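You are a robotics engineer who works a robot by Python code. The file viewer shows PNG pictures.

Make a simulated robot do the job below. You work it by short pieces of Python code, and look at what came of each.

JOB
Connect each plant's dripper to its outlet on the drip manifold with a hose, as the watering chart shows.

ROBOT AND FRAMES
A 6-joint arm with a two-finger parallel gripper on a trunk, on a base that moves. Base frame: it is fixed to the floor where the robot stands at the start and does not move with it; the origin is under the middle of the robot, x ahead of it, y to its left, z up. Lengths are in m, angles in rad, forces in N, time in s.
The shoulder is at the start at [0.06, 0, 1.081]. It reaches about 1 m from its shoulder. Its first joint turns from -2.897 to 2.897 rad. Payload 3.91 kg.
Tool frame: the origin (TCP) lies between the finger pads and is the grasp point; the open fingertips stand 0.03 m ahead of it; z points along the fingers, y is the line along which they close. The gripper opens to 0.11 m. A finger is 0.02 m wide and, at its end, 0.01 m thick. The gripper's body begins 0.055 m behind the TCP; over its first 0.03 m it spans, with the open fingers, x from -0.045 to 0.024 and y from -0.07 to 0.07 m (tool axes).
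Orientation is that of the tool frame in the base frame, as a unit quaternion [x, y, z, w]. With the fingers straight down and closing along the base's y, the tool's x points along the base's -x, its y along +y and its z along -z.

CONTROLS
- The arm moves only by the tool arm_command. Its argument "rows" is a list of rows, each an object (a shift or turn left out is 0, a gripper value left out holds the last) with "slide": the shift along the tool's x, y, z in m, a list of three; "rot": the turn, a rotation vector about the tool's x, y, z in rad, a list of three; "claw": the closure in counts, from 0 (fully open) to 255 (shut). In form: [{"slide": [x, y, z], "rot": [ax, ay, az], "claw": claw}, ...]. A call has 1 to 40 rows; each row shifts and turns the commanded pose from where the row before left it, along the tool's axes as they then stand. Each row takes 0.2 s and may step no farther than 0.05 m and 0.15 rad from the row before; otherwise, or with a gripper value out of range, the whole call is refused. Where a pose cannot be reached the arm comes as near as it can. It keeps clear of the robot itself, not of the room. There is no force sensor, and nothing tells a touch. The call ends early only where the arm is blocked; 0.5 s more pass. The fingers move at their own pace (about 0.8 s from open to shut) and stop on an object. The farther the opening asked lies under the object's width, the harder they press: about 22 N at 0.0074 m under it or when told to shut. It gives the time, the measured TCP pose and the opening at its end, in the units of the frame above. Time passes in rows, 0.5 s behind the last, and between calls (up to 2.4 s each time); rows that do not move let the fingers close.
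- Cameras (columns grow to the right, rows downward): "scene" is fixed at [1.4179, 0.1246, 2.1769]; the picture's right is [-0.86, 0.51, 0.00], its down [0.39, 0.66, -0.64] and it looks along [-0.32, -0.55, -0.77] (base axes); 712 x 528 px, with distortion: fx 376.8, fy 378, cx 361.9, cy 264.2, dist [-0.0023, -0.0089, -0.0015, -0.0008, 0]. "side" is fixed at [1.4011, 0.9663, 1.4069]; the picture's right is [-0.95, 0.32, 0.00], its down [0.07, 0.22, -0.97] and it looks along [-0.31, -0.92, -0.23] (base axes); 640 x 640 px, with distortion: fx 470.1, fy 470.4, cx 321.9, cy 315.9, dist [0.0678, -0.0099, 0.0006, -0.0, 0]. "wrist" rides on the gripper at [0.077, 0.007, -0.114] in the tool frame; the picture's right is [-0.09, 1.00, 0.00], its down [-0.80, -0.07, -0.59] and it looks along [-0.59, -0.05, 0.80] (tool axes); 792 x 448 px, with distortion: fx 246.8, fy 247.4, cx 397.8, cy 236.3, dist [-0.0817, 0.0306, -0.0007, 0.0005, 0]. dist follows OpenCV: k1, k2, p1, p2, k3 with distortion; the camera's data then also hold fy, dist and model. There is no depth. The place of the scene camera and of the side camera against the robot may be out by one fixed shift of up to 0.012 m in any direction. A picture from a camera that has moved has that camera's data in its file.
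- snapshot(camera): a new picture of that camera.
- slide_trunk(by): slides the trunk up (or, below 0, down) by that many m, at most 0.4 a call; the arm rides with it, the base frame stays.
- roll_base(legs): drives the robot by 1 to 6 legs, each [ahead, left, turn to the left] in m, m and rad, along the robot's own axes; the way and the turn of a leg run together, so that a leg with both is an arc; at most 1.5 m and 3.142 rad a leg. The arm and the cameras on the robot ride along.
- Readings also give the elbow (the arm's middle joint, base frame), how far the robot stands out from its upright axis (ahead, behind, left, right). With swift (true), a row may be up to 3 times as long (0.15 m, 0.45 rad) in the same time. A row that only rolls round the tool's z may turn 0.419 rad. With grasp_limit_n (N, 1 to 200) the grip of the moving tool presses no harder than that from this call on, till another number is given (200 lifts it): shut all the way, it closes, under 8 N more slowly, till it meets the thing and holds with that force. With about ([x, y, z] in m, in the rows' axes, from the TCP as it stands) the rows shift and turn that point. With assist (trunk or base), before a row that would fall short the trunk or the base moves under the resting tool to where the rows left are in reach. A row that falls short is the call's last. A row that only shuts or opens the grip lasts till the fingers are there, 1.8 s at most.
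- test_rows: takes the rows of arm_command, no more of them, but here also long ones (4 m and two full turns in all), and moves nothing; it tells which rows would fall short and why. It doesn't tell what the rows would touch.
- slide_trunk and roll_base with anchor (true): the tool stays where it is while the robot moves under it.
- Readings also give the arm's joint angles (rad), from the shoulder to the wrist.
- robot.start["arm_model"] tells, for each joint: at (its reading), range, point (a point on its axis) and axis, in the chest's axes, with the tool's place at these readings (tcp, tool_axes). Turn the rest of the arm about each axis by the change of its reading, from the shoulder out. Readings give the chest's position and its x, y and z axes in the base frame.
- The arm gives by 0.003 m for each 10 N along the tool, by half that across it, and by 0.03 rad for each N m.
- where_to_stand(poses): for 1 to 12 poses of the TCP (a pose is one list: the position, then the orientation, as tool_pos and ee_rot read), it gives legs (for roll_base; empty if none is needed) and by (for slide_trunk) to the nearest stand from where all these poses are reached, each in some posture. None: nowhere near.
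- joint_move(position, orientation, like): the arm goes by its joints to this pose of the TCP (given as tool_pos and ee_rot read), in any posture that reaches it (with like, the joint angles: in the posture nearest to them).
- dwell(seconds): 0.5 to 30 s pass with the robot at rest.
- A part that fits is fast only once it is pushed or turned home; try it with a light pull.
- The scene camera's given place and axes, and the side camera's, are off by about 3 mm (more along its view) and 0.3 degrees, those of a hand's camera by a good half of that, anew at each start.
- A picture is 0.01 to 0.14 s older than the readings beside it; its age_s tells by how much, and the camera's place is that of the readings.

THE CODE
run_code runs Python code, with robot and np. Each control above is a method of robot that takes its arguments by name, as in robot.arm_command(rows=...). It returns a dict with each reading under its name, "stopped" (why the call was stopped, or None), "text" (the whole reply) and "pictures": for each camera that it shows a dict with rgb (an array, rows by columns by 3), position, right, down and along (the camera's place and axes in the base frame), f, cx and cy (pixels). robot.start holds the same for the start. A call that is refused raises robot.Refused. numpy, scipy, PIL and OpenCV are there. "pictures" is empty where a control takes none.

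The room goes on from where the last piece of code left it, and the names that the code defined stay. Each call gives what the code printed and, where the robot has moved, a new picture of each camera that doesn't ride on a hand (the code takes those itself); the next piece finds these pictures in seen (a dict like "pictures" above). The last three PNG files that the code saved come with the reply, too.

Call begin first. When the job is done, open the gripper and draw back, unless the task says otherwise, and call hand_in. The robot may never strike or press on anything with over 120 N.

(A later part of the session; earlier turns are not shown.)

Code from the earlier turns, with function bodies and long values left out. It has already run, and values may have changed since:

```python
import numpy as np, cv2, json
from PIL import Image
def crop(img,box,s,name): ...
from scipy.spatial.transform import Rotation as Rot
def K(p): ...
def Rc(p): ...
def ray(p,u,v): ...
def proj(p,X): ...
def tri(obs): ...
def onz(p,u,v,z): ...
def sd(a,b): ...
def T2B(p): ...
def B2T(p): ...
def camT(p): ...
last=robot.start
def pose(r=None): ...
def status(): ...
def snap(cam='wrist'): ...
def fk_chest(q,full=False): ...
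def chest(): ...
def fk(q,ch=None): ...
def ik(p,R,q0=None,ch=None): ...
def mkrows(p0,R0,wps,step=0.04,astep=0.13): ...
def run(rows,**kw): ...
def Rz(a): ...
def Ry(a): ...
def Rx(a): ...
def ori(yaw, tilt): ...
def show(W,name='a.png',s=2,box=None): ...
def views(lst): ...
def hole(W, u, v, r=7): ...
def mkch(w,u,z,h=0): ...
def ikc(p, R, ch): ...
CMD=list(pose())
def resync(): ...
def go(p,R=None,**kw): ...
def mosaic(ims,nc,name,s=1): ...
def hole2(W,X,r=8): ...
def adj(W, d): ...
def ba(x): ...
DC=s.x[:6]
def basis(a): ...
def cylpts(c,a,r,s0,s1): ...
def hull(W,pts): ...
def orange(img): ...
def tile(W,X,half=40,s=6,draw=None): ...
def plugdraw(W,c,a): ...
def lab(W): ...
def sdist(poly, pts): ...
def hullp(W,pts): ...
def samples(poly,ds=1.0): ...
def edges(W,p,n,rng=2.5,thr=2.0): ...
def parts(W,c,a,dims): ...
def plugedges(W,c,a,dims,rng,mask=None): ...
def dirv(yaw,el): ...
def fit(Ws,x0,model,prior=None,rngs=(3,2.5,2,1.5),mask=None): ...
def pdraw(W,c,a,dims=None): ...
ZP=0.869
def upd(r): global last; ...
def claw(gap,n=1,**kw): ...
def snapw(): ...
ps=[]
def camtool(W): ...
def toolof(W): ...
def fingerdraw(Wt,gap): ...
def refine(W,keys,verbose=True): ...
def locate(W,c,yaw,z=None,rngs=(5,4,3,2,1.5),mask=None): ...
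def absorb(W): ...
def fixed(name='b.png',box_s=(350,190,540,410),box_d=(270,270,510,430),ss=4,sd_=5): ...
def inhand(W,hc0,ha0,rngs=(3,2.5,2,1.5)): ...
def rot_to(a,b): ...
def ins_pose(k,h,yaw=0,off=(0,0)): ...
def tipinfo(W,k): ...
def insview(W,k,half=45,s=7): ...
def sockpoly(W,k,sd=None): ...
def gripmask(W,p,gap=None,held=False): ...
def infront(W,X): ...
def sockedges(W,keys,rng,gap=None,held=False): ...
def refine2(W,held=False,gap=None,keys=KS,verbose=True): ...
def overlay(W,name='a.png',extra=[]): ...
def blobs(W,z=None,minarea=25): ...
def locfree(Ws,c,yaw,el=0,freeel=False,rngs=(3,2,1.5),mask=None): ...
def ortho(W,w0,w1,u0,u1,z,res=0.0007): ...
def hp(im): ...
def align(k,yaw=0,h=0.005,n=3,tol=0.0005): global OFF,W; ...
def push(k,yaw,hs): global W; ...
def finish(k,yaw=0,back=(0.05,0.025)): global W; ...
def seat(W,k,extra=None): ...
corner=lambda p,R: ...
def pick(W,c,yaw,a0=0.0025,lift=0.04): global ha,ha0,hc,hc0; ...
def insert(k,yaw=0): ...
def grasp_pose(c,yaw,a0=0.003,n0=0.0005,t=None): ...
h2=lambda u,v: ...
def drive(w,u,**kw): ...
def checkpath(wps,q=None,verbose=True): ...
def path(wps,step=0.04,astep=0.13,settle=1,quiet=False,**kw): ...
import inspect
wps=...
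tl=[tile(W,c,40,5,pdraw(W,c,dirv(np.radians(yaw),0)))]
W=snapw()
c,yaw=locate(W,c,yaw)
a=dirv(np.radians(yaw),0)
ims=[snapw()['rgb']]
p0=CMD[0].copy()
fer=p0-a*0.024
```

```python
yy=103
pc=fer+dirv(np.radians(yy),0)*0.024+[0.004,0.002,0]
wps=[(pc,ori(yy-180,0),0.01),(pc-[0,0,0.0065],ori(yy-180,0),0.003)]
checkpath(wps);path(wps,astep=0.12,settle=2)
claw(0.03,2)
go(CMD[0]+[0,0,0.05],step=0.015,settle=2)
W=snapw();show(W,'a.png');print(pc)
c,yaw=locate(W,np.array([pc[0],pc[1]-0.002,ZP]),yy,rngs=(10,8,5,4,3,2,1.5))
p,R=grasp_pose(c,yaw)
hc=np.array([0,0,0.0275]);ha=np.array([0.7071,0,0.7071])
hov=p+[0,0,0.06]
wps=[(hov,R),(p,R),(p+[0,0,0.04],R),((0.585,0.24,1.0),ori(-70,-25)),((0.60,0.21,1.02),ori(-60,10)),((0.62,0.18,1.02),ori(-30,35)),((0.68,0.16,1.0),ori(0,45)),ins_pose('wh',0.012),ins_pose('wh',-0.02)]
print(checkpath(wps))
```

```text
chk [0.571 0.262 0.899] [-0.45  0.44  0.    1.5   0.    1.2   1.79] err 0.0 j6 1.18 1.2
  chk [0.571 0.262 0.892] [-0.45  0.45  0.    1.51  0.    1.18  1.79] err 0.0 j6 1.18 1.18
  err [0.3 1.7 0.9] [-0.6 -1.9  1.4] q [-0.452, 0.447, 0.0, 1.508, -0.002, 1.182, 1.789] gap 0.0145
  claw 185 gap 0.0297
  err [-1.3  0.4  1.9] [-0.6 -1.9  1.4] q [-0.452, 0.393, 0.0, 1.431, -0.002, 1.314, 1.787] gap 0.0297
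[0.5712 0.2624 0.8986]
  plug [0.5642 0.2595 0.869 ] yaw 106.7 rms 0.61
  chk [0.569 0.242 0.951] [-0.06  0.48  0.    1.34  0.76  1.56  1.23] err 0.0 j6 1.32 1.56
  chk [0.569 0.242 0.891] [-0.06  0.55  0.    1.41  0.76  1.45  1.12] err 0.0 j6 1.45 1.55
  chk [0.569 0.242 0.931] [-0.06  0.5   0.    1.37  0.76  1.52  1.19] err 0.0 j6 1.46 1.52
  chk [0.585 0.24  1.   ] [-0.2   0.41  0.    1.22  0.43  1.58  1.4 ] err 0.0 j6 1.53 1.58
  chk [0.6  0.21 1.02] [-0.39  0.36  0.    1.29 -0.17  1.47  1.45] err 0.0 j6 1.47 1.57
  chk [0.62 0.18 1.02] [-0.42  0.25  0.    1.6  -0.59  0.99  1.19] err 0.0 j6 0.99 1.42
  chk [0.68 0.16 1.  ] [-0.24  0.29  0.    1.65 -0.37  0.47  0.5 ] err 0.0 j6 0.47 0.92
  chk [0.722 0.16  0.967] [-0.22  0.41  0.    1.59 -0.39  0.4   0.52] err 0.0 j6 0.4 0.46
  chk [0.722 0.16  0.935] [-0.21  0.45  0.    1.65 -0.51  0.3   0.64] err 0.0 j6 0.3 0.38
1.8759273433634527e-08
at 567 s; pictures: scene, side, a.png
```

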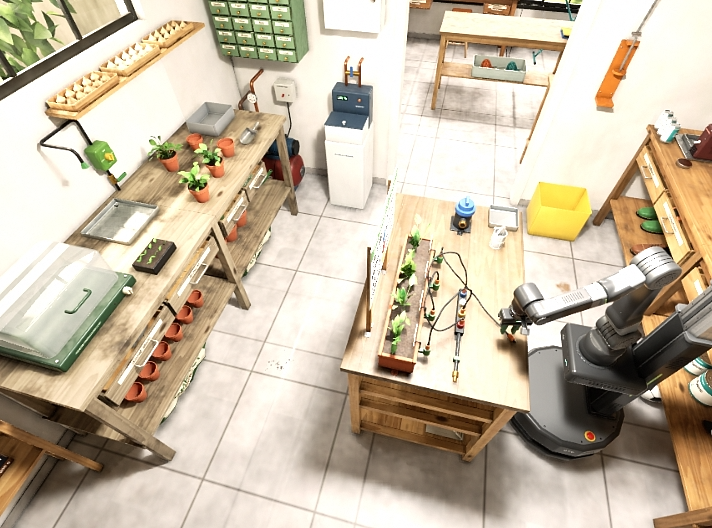

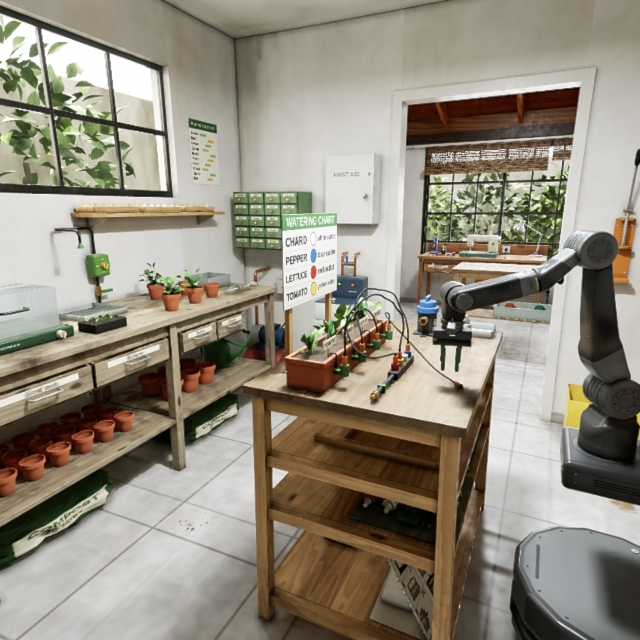

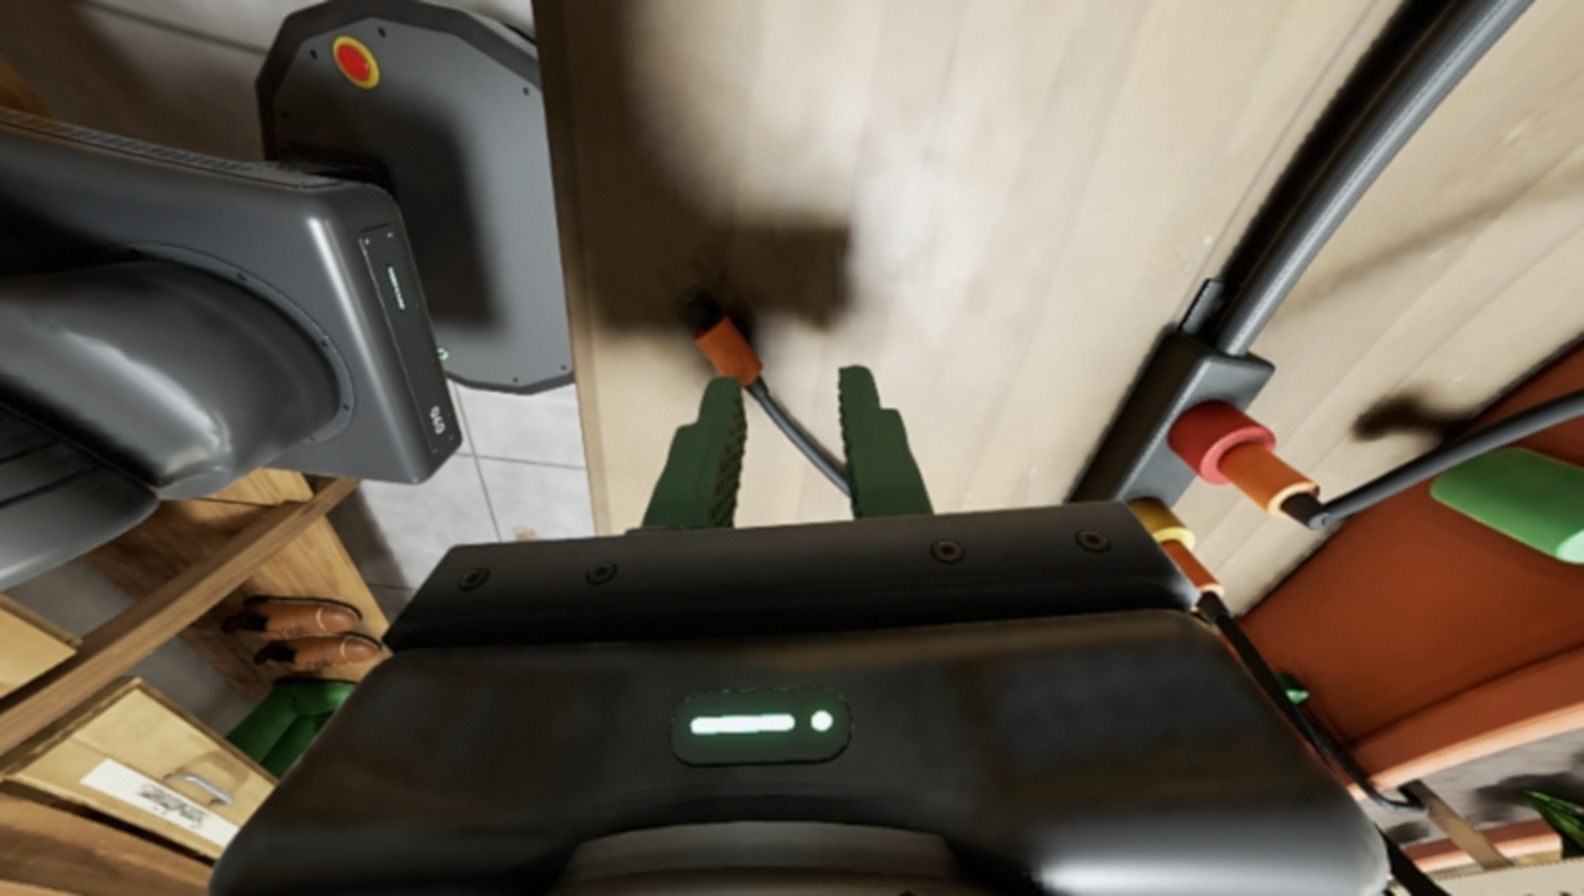

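```python
robot.dwell(seconds=1)
W=snapw();print(blobs(W))
c0=onz(W,363,173,ZP);print(c0)
c,yaw=locate(W,c0,135,rngs=(10,8,5,4,3,2,1.5))
mosaic([tile(W,c,40,5,pdraw(W,c,dirv(np.radians(yaw),0)))],1,'a.png')
for TILT in(45,40,35):
    p,R=grasp_pose(c,yaw)
    print(TILT,'wrist',p-0.17*R[:,2],p-0.27*R[:,2]);checkpath([(p+[0,0,0.06],R),(p,R)])
```

```text
[(array([0.4252, 0.334 , 0.869 ]), np.int32(133)), (array([0.4876, 0.2635, 0.869 ]), np.int32(182)), (array([0.5348, 0.2516, 0.869 ]), np.int32(456)), (array([0.8973, 0.2923, 0.869 ]), np.int32(228)), (array([0.9255, 0.2722, 0.869 ]), np.int32(146)), (array([0.8181, 0.229 , 0.869 ]), np.int32(914)), (array([0.7992, 0.1781, 0.869 ]), np.int32(567)), (array([0.8769, 0.1068, 0.869 ]), np.int32(70)), (array([ 1.4004, -0.1919,  0.869 ]), np.int32(1414))]
[0.5442 0.2581 0.869 ]
  plug [0.547  0.2641 0.869 ] yaw 149.2 rms 0.78
45 wrist [0.6658 0.1931 1.0109] [0.7265 0.1568 1.0816]
  chk [0.563 0.255 0.951] [-0.2   0.64  0.    1.11  0.54  1.97  0.8 ] err 0.0 j6 1.37 1.97
  chk [0.563 0.255 0.891] [-0.21  0.71  0.    1.19  0.52  1.84  0.72] err 0.0 j6 1.84 1.95
40 wrist [0.6548 0.1997 1.0221] [0.71   0.1667 1.0987]
  chk [0.561 0.256 0.952] [-0.23  0.61  0.    1.14  0.49  1.9   0.8 ] err 0.0 j6 1.36 1.9
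  chk [0.561 0.256 0.892] [-0.23  0.67  0.    1.22  0.47  1.77  0.73] err 0.0 j6 1.77 1.88
35 wrist [0.6429 0.2068 1.032 ] [0.6921 0.1774 1.1139]
  chk [0.559 0.257 0.953] [-0.25  0.57  0.    1.18  0.43  1.83  0.8 ] err 0.0 j6 1.36 1.83
  chk [0.559 0.257 0.893] [-0.25  0.63  0.    1.26  0.42  1.7   0.74] err 0.0 j6 1.7 1.82
at 570 s; pictures: scene, side, a.png
```

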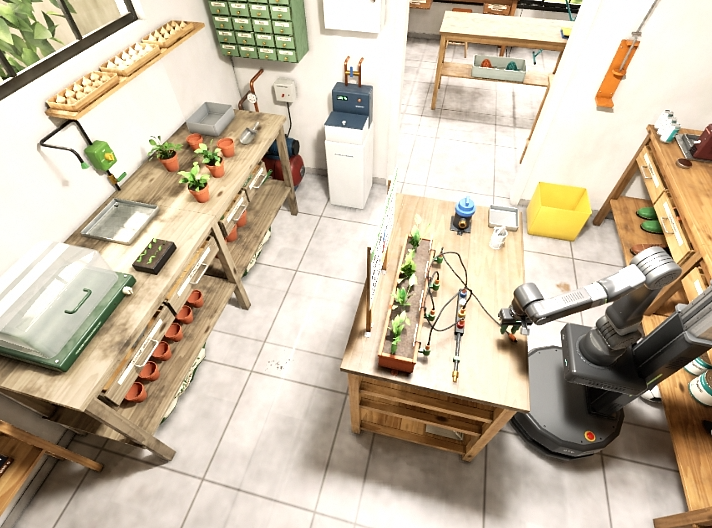

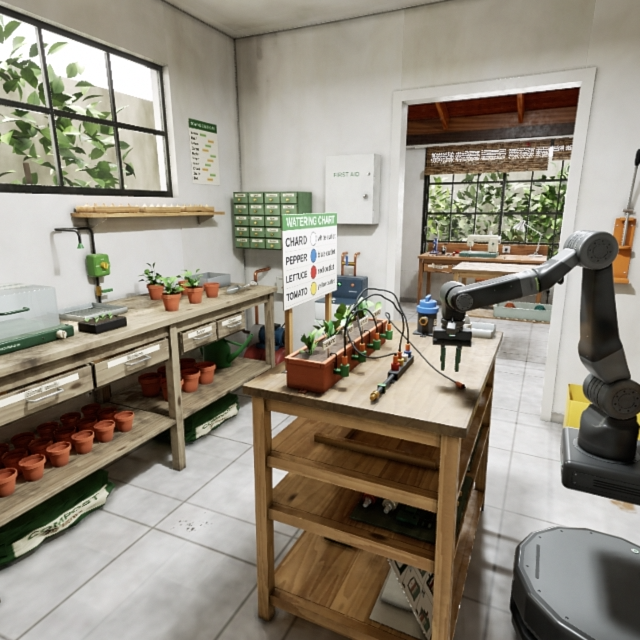

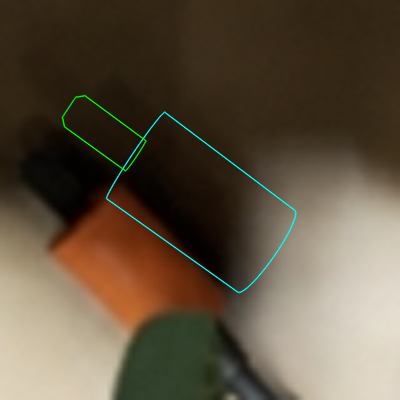

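```python
go((0.545,0.245,0.95),ori(-35,0),step=0.02,settle=2)
W=snapw();b=blobs(W);print(b);show(W,'a.png')
robot.dwell(seconds=3)
W=snapw();print(blobs(W));show(W,'b.png')
```

```text
err [-0.8  0.8  1.4] [ 0.3 -4.   0.7] q [-0.442, 0.321, 0.0, 1.499, 0.0, 1.318, 1.045] gap 0.0297
[(array([0.3766, 0.0949, 0.869 ]), np.int32(34)), (array([0.5377, 0.2514, 0.869 ]), np.int32(614)), (array([0.752 , 0.4807, 0.869 ]), np.int32(1705)), (array([0.9543, 0.4935, 0.869 ]), np.int32(2436)), (array([0.8473, 0.4323, 0.869 ]), np.int32(171)), (array([0.9628, 0.3797, 0.869 ]), np.int32(2067)), (array([1.1531, 0.4736, 0.869 ]), np.int32(2473)), (array([1.1928, 0.3734, 0.869 ]), np.int32(91)), (array([ 0.4561, -0.6133,  0.869 ]), np.int32(210)), (array([1.5077, 0.4263, 0.869 ]), np.int32(816)), (array([ 0.5817, -0.7753,  0.869 ]), np.int32(31)), (array([ 0.5274, -0.8137,  0.869 ]), np.int32(119)), (array([ 0.4637, -0.9014,  0.869 ]), np.int32(44))]
[(array([0.4972, 0.3142, 0.869 ]), np.int32(39)), (array([0.5376, 0.2514, 0.869 ]), np.int32(629)), (array([0.7513, 0.4805, 0.869 ]), np.int32(1760)), (array([0.8488, 0.432 , 0.869 ]), np.int32(186)), (array([1.1879, 0.3724, 0.869 ]), np.int32(119)), (array([ 0.4549, -0.6118,  0.869 ]), np.int32(184)), (array([1.5048, 0.4312, 0.869 ]), np.int32(1076)), (array([ 0.5832, -0.7948,  0.869 ]), np.int32(29)), (array([ 0.5277, -0.813 ,  0.869 ]), np.int32(117)), (array([ 0.4643, -0.9056,  0.869 ]), np.int32(58)), (array([1.7268, 0.3786, 0.869 ]), np.int32(30))]
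at 574 s; pictures: scene, side, a.png, b.png
```

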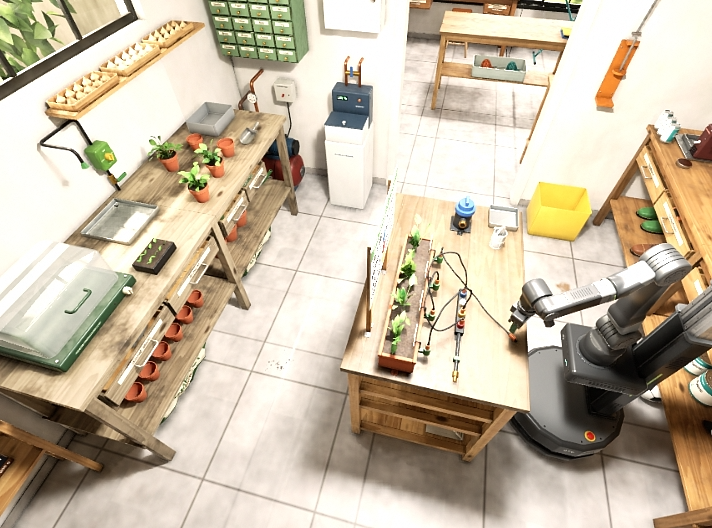

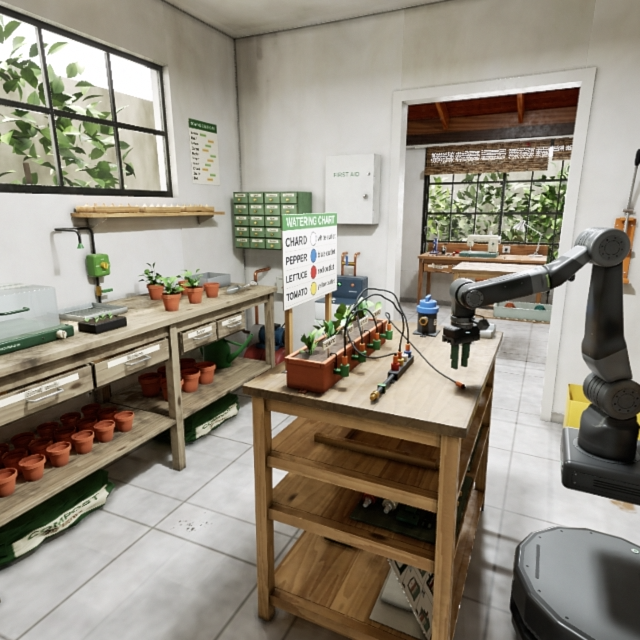

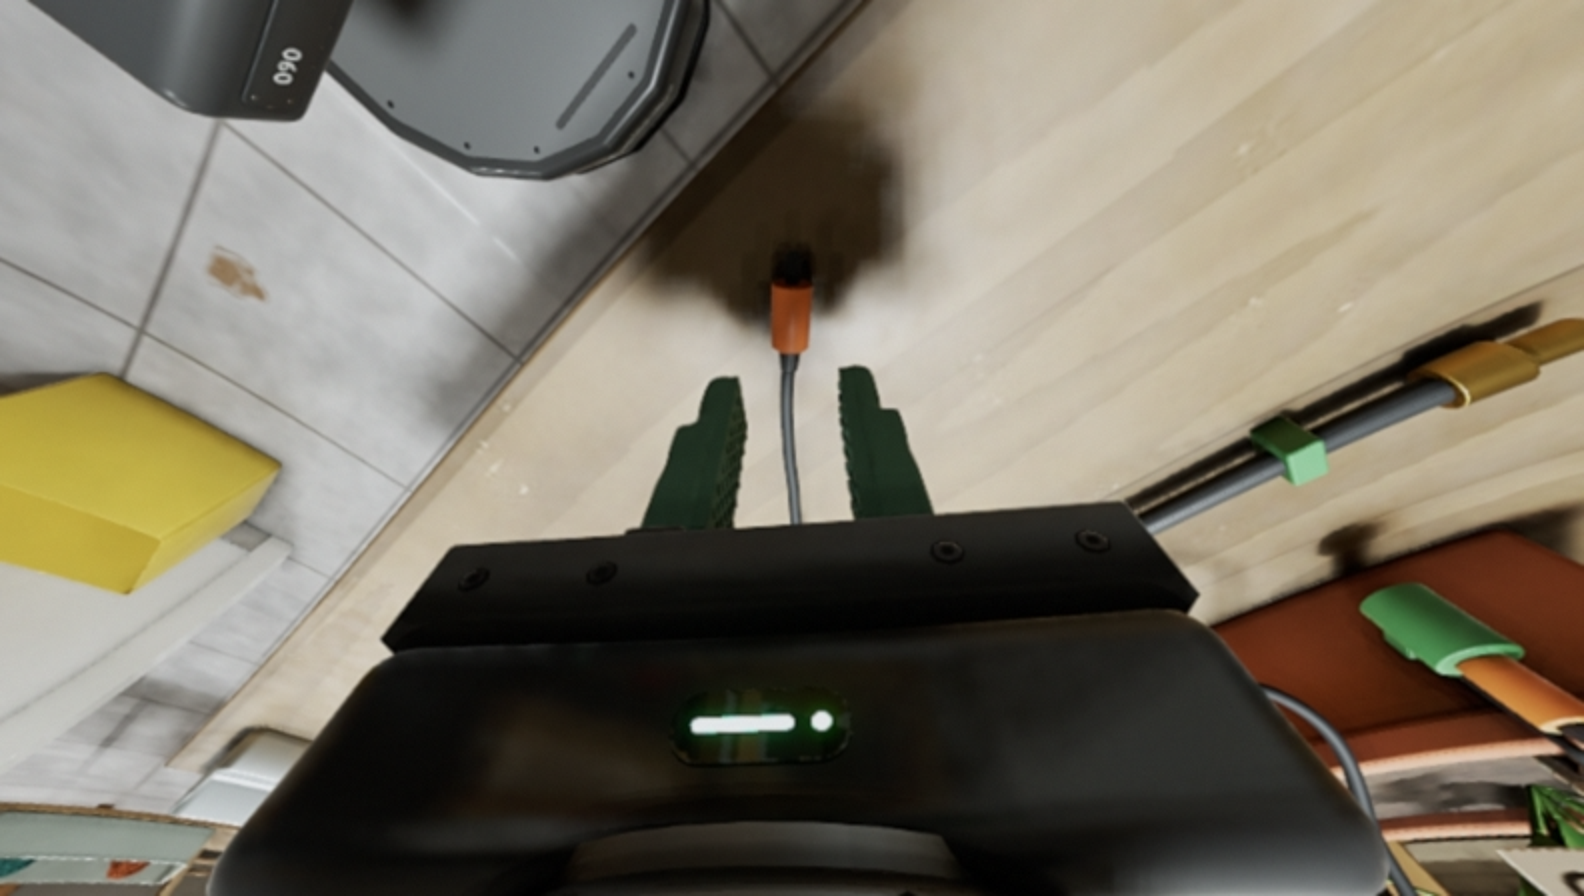

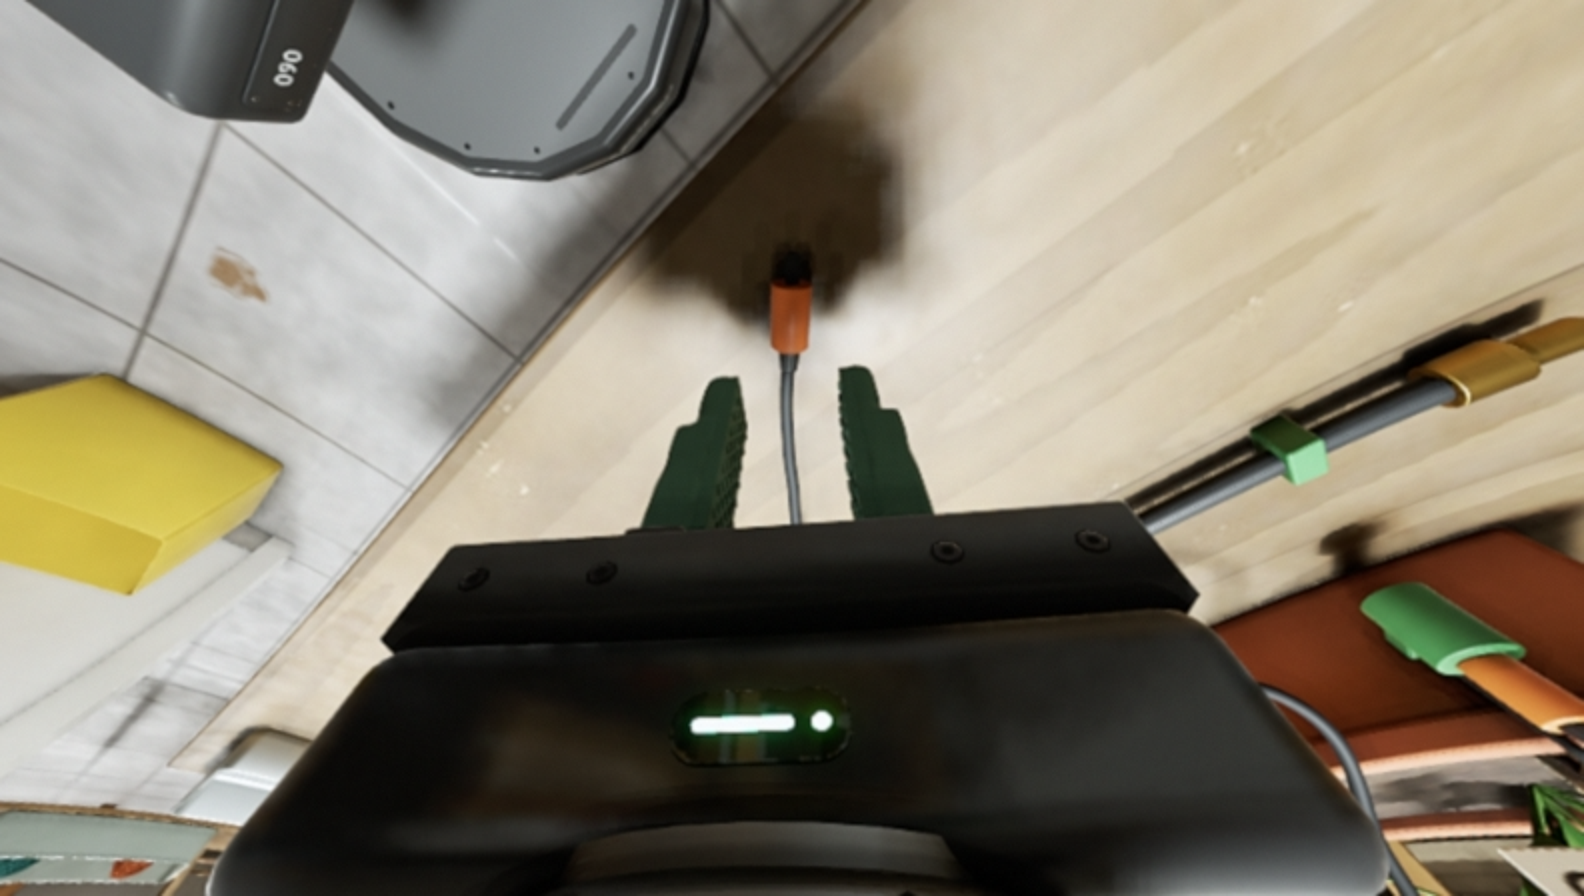

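```python
c,yaw=locate(W,np.array([0.5376,0.2514,ZP]),139,rngs=(6,5,4,3,2,1.5))
mosaic([tile(W,c,40,5,pdraw(W,c,dirv(np.radians(yaw),0)))],1,'a.png')
TILT=36
p,R=grasp_pose(c,yaw)
absorb(W)
wps=[(p+[0,0,0.05],R)]
checkpath(wps+[(p,R)])
path(wps,step=0.02,astep=0.08,settle=3)
S,D=fixed('b.png',box_s=(420,240,560,370),box_d=(350,270,520,410),ss=6,sd_=6)
```

```text
plug [0.5364 0.2524 0.869 ] yaw 137.7 rms 0.41
  chk [0.547 0.243 0.943] [-0.19  0.52  0.    1.27  0.49  1.74  0.91] err 0.5223 j6 1.74 2.01
  chk [0.547 0.243 0.893] [-0.19  0.58  0.    1.34  0.49  1.63  0.85] err 0.0 j6 1.63 1.72
  chk [0.547 0.243 0.943] [-0.19  0.52  0.    1.27  0.49  1.74  0.91] err 0.5223 j6 1.74 2.01
Traceback (most recent call last):
  File "code97", line 8, in <module>
    path(wps,step=0.02,astep=0.08,settle=3)
    ~~~~^^^^^^^^^^^^^^^^^^^^^^^^^^^^^^^^^^^
  File "code65", line 14, in path
    if checkpath(wps,verbose=False)>0.001: checkpath(wps);raise RuntimeError('path not reachable')
                                                          ^^^^^^^^^^^^^^^^^^^^^^^^^^^^^^^^^^^^^^^^
RuntimeError: path not reachable
at 574 s; pictures: a.png
```

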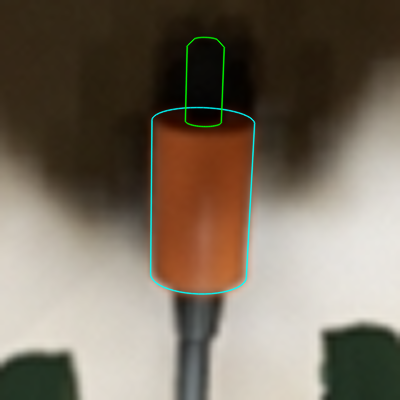

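```python
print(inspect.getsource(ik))
print(last['joint angles'],CMD[0],np.round(CMD[1],3))
q=np.array(last['joint angles']);rv=Rot.from_matrix(CMD[1].T@R).as_rotvec();print(rv)
for t_ in np.linspace(0,1,9)[1:]:
    q,e=ik(CMD[0]+(wps[0][0]-CMD[0])*t_,CMD[1]@Rot.from_rotvec(rv*t_).as_matrix(),q);print(np.round(q,2),e)
print(robot.test_rows(rows=mkrows(CMD[0],CMD[1],wps,0.02,0.08))['text'])
```

```text
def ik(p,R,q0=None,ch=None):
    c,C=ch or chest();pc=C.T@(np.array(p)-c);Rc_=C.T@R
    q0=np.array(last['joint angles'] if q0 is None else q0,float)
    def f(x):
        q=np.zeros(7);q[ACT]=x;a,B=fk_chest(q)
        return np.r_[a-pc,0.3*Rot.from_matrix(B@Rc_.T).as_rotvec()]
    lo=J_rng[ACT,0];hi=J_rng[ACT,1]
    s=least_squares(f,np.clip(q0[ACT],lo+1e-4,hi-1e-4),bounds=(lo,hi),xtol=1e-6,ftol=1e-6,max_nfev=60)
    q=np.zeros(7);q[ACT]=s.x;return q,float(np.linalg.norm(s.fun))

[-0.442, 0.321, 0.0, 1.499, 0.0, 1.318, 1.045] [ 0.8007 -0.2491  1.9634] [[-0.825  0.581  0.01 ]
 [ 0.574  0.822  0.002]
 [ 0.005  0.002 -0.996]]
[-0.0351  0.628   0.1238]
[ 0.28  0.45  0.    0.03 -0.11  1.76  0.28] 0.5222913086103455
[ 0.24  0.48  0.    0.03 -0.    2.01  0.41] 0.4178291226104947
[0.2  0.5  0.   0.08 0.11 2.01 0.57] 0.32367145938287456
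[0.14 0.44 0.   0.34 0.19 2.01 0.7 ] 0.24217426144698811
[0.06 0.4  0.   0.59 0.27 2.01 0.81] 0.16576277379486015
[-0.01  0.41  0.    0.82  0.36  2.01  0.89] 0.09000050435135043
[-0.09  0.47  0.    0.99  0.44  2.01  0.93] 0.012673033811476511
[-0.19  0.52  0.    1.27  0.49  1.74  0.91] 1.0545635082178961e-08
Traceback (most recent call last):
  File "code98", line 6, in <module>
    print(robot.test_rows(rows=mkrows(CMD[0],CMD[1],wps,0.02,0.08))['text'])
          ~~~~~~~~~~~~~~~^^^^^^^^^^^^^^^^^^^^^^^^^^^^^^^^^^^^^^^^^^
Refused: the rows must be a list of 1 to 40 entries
at 574 s; pictures: none, as the robot has not moved
```

```python
print(toolof(W),pose())
```

```text
(array([ 0.8007, -0.2491,  1.9634]), array([[-0.8188,  0.5742,  0.0034],
       [ 0.574 ,  0.8188,  0.0034],
       [-0.0009,  0.0047, -1.    ]])) (array([0.5439, 0.2457, 0.9515]), array([[-0.8195,  0.573 ,  0.004 ],
       [ 0.573 ,  0.8195,  0.0003],
       [-0.0031,  0.0025, -1.    ]]))
at 574 s; pictures: none, as the robot has not moved
```

```python
import linecache,re,types,dis
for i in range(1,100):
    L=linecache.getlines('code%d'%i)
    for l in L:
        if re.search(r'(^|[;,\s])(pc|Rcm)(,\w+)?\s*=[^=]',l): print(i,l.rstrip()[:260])
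used=set()
def names(co):
    for ins in dis.get_instructions(co):
        if ins.opname=='LOAD_GLOBAL': used.add(ins.argval)
    for k_ in co.co_consts:
        if isinstance(k_,types.CodeType): names(k_)
for n_,v_ in list(globals().items()):
    if isinstance(v_,types.FunctionType) and v_.__code__.co_filename.startswith('code'): names(v_.__code__)
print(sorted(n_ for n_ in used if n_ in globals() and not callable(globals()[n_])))
```

```text
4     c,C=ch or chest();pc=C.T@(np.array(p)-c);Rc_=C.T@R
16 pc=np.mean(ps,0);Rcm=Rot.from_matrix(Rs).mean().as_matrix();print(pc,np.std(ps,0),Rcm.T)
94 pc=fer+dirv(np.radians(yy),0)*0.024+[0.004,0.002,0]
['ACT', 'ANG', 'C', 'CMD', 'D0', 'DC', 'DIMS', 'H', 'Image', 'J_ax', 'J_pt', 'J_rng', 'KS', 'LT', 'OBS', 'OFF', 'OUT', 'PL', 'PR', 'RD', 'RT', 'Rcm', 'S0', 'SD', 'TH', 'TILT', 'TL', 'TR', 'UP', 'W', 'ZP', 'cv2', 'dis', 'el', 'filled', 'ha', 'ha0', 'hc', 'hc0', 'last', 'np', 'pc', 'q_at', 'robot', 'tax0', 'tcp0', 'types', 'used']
at 574 s; pictures: none, as the robot has not moved
```

```python
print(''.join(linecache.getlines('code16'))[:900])
try: print(np.mean(ps,0),np.std(ps,0),len(ps))
except Exception as ex: print(ex)
Wr=snap();tp_,tR_=pose();print('from picture',tR_.T@(Wr['position']-tp_),'DC',DC)
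```

```text
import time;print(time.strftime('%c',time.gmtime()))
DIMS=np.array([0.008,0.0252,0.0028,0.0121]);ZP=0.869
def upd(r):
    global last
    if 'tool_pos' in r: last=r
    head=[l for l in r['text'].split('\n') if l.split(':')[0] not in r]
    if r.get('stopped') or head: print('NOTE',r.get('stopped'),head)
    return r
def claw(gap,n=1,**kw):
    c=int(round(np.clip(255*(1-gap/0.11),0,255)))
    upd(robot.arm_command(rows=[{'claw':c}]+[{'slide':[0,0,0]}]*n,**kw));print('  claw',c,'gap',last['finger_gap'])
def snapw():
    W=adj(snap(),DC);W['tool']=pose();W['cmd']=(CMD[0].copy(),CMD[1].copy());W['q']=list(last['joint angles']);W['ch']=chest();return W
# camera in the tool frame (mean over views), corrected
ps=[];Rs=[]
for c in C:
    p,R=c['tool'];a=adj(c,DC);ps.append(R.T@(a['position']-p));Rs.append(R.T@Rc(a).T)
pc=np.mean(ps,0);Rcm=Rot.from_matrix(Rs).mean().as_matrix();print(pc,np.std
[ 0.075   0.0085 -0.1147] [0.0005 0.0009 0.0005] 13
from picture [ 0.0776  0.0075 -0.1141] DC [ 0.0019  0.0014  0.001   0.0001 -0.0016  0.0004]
at 574 s; pictures: none, as the robot has not moved
```

```python
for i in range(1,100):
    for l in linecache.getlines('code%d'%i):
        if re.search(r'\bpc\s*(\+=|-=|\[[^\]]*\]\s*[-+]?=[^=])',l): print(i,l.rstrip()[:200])
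pc=np.mean(ps,0)
upd(robot.dwell(seconds=0.5));resync()
W=snapw();print(toolof(W)[0],pose()[0])
c,yaw=locate(W,np.array([0.5364,0.2524,ZP]),137.7)
p,R=grasp_pose(c,yaw)
wps=[(p+[0,0,0.05],R)]
checkpath(wps+[(p,R)])
path(wps,step=0.02,astep=0.08,settle=3)
S,D=fixed('b.png',box_s=(420,240,560,370),box_d=(350,270,520,410),ss=6,sd_=6)
```

```text
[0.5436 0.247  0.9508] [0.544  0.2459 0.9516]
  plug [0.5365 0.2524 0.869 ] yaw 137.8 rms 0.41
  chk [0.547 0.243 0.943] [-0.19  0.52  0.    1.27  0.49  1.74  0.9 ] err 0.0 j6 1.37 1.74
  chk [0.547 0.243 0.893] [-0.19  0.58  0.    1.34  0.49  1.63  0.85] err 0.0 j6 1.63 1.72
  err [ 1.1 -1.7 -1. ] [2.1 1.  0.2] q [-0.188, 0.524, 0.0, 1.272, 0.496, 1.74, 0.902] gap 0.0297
at 577 s; pictures: scene, side, b.png
```

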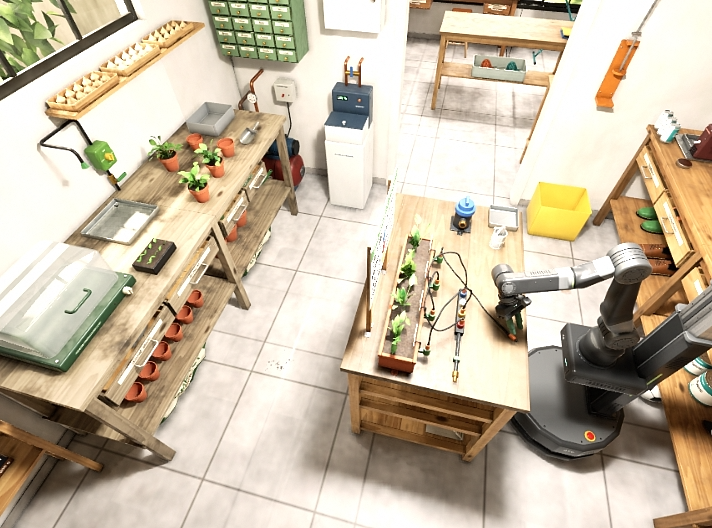

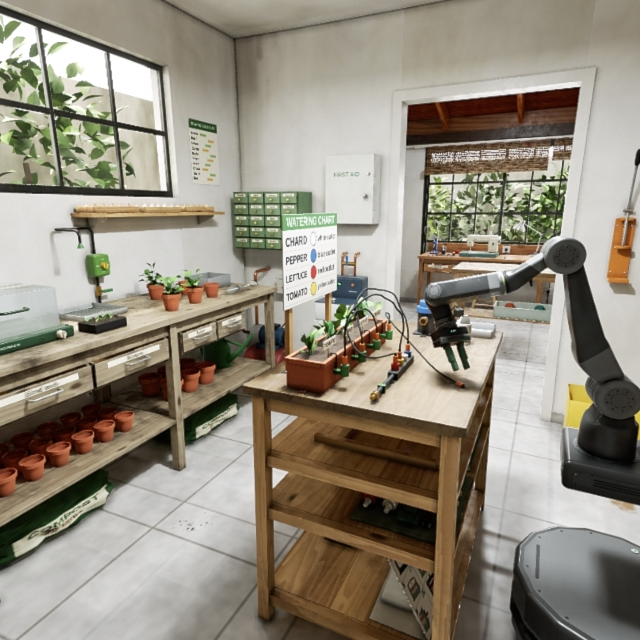

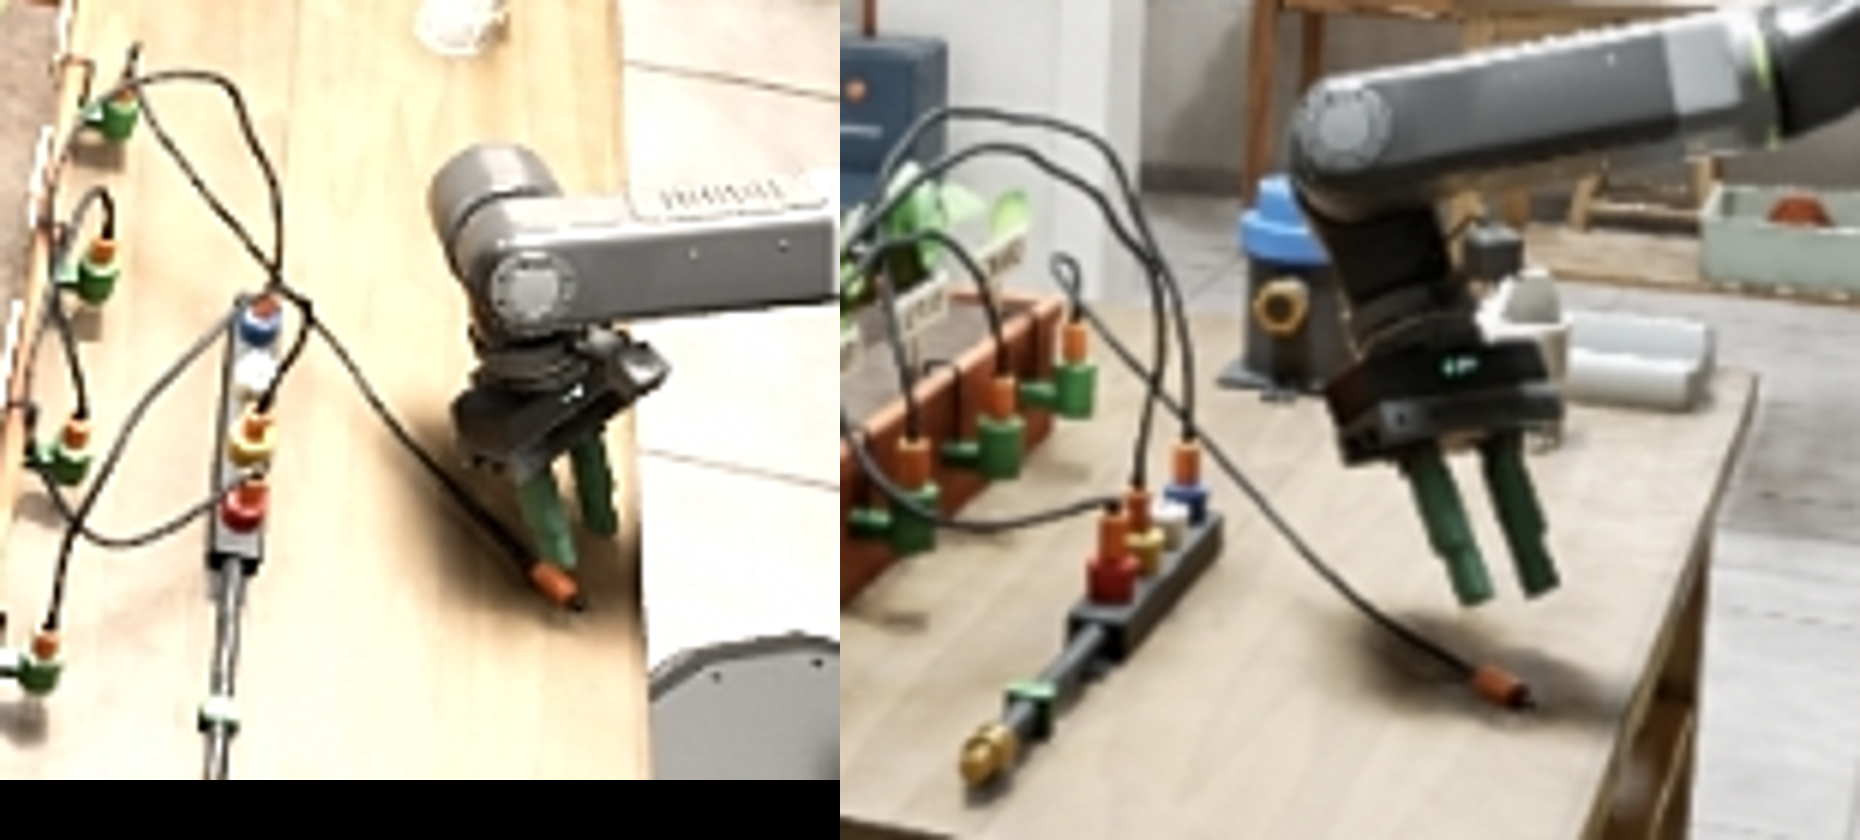

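```python
TILT=42
p,R=grasp_pose(c,yaw)
go(p+[0,0,0.04],R,step=0.01,astep=0.05,settle=3)
W=snapw()
W=pick(W,c,yaw)
show(W,'b.png')
```

```text
err [ 0.3 -1.3 -0.2] [4.6 0.5 0.5] q [-0.155, 0.576, 0.0, 1.257, 0.562, 1.791, 0.869] gap 0.0297
  plug [0.5379 0.2503 0.869 ] yaw 137.4 rms 0.16
  err [ 0.2 -1.3 -1.5] [4.6 0.4 7.5] q [-0.152, 0.609, 0.0, 1.292, 0.553, 1.735, 0.829] gap 0.0297
  plug [0.539  0.2504 0.869 ] yaw 137.4 rms 0.32
  err [-0.7 -1.   2.5] [1.3 1.8 3.4] q [-0.15, 0.627, 0.0, 1.304, 0.553, 1.707, 0.82] gap 0.0297
  corner 0.8619 0.8612
  plug [0.5378 0.2507 0.869 ] yaw 137.1 rms 0.42
  free [0.5364 0.2517 0.8642] yaw 137.2 el 0.0 rms 0.23
  in hand [0.0003 0.0004 0.0272] [0.7405 0.0057 0.6721]
  claw 255 gap 0.0148
  err [ 0.1 -0.5  1.3] [ 1.7  2.1 -4.2] q [-0.15, 0.579, 0.0, 1.255, 0.564, 1.785, 0.878] gap 0.0148
  inhand [ 0.3 -0.3 27.2] shift [-0.04 -0.25] rms 0.24
at 584 s; pictures: scene, side, a.png, b.png
```

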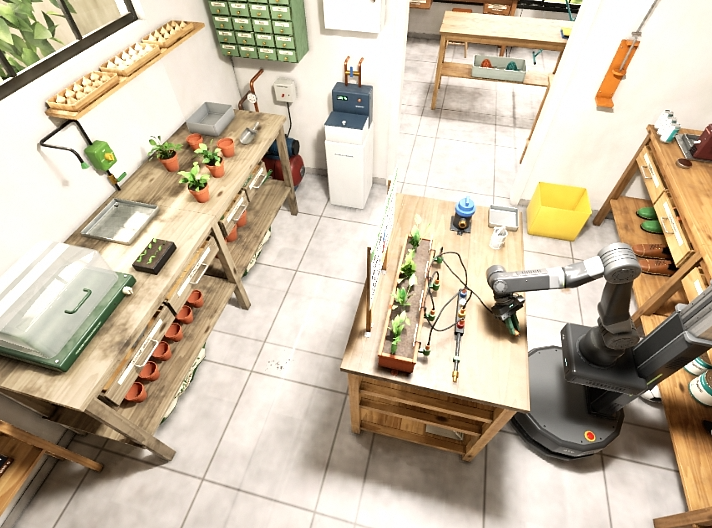

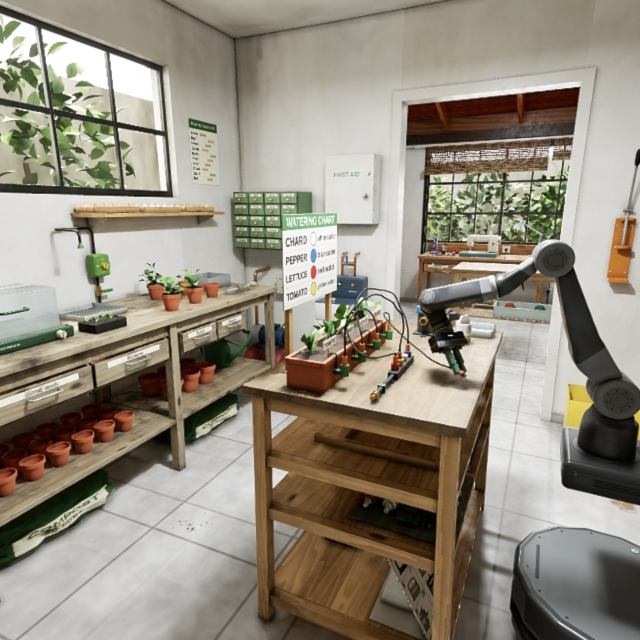

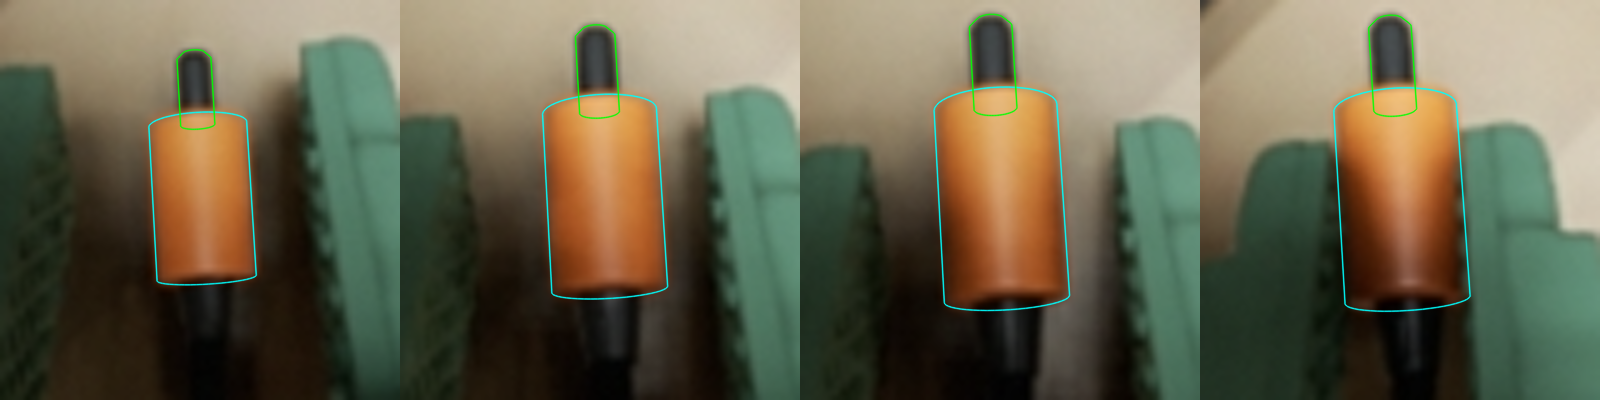

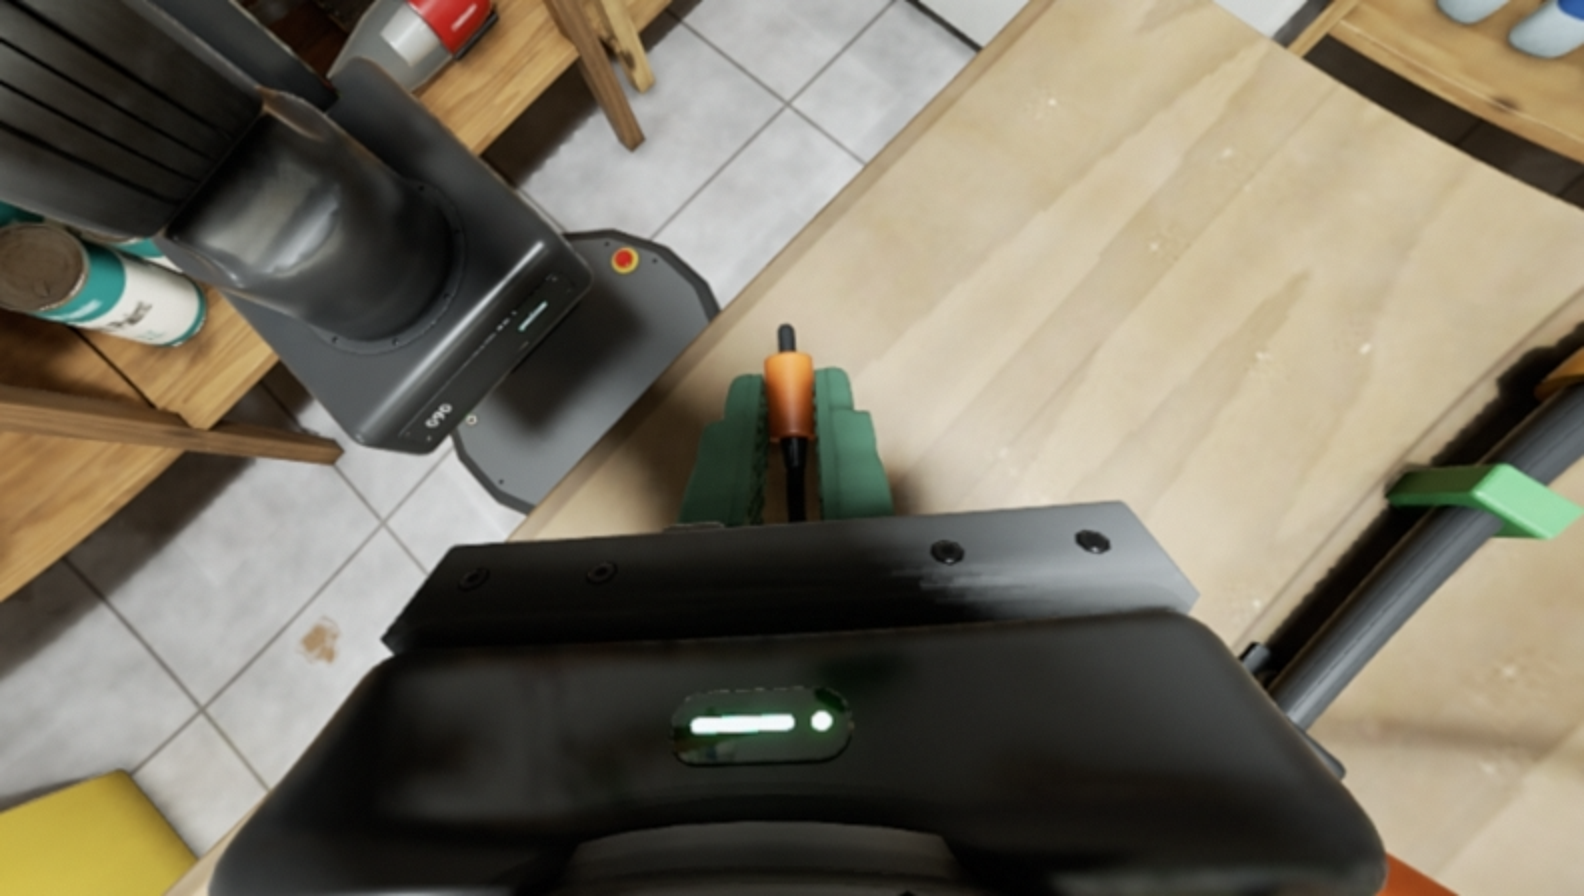

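```python
wps=[((0.565,0.22,0.99),ori(-42,-22),0.02),((0.595,0.18,1.04),ori(-42,10),0.02),((0.63,0.14,1.06),ori(-30,40),0.02)]
checkpath(wps)
path(wps,astep=0.1,settle=2)
S,D=fixed('b.png',box_s=(410,220,550,370),box_d=(330,260,500,410),ss=6,sd_=6)
W=snapw();show(W,'a.png')
```

```text
chk [0.565 0.22  0.99 ] [-0.22  0.44  0.    1.22  0.31  1.71  0.95] err 0.0 j6 1.71 1.77
  chk [0.595 0.18  1.04 ] [-0.33  0.31  0.    1.3  -0.15  1.45  1.07] err 0.0 j6 1.45 1.68
  chk [0.63 0.14 1.06] [-0.35  0.21  0.    1.57 -0.63  0.97  1.12] err 0.0 j6 0.97 1.39
  err [-0.8 -0.2  0.4] [ 0.5  1.9 -3.3] q [-0.347, 0.209, 0.0, 1.564, -0.632, 0.977, 1.124] gap 0.0144
at 588 s; pictures: scene, side, b.png, a.png
```

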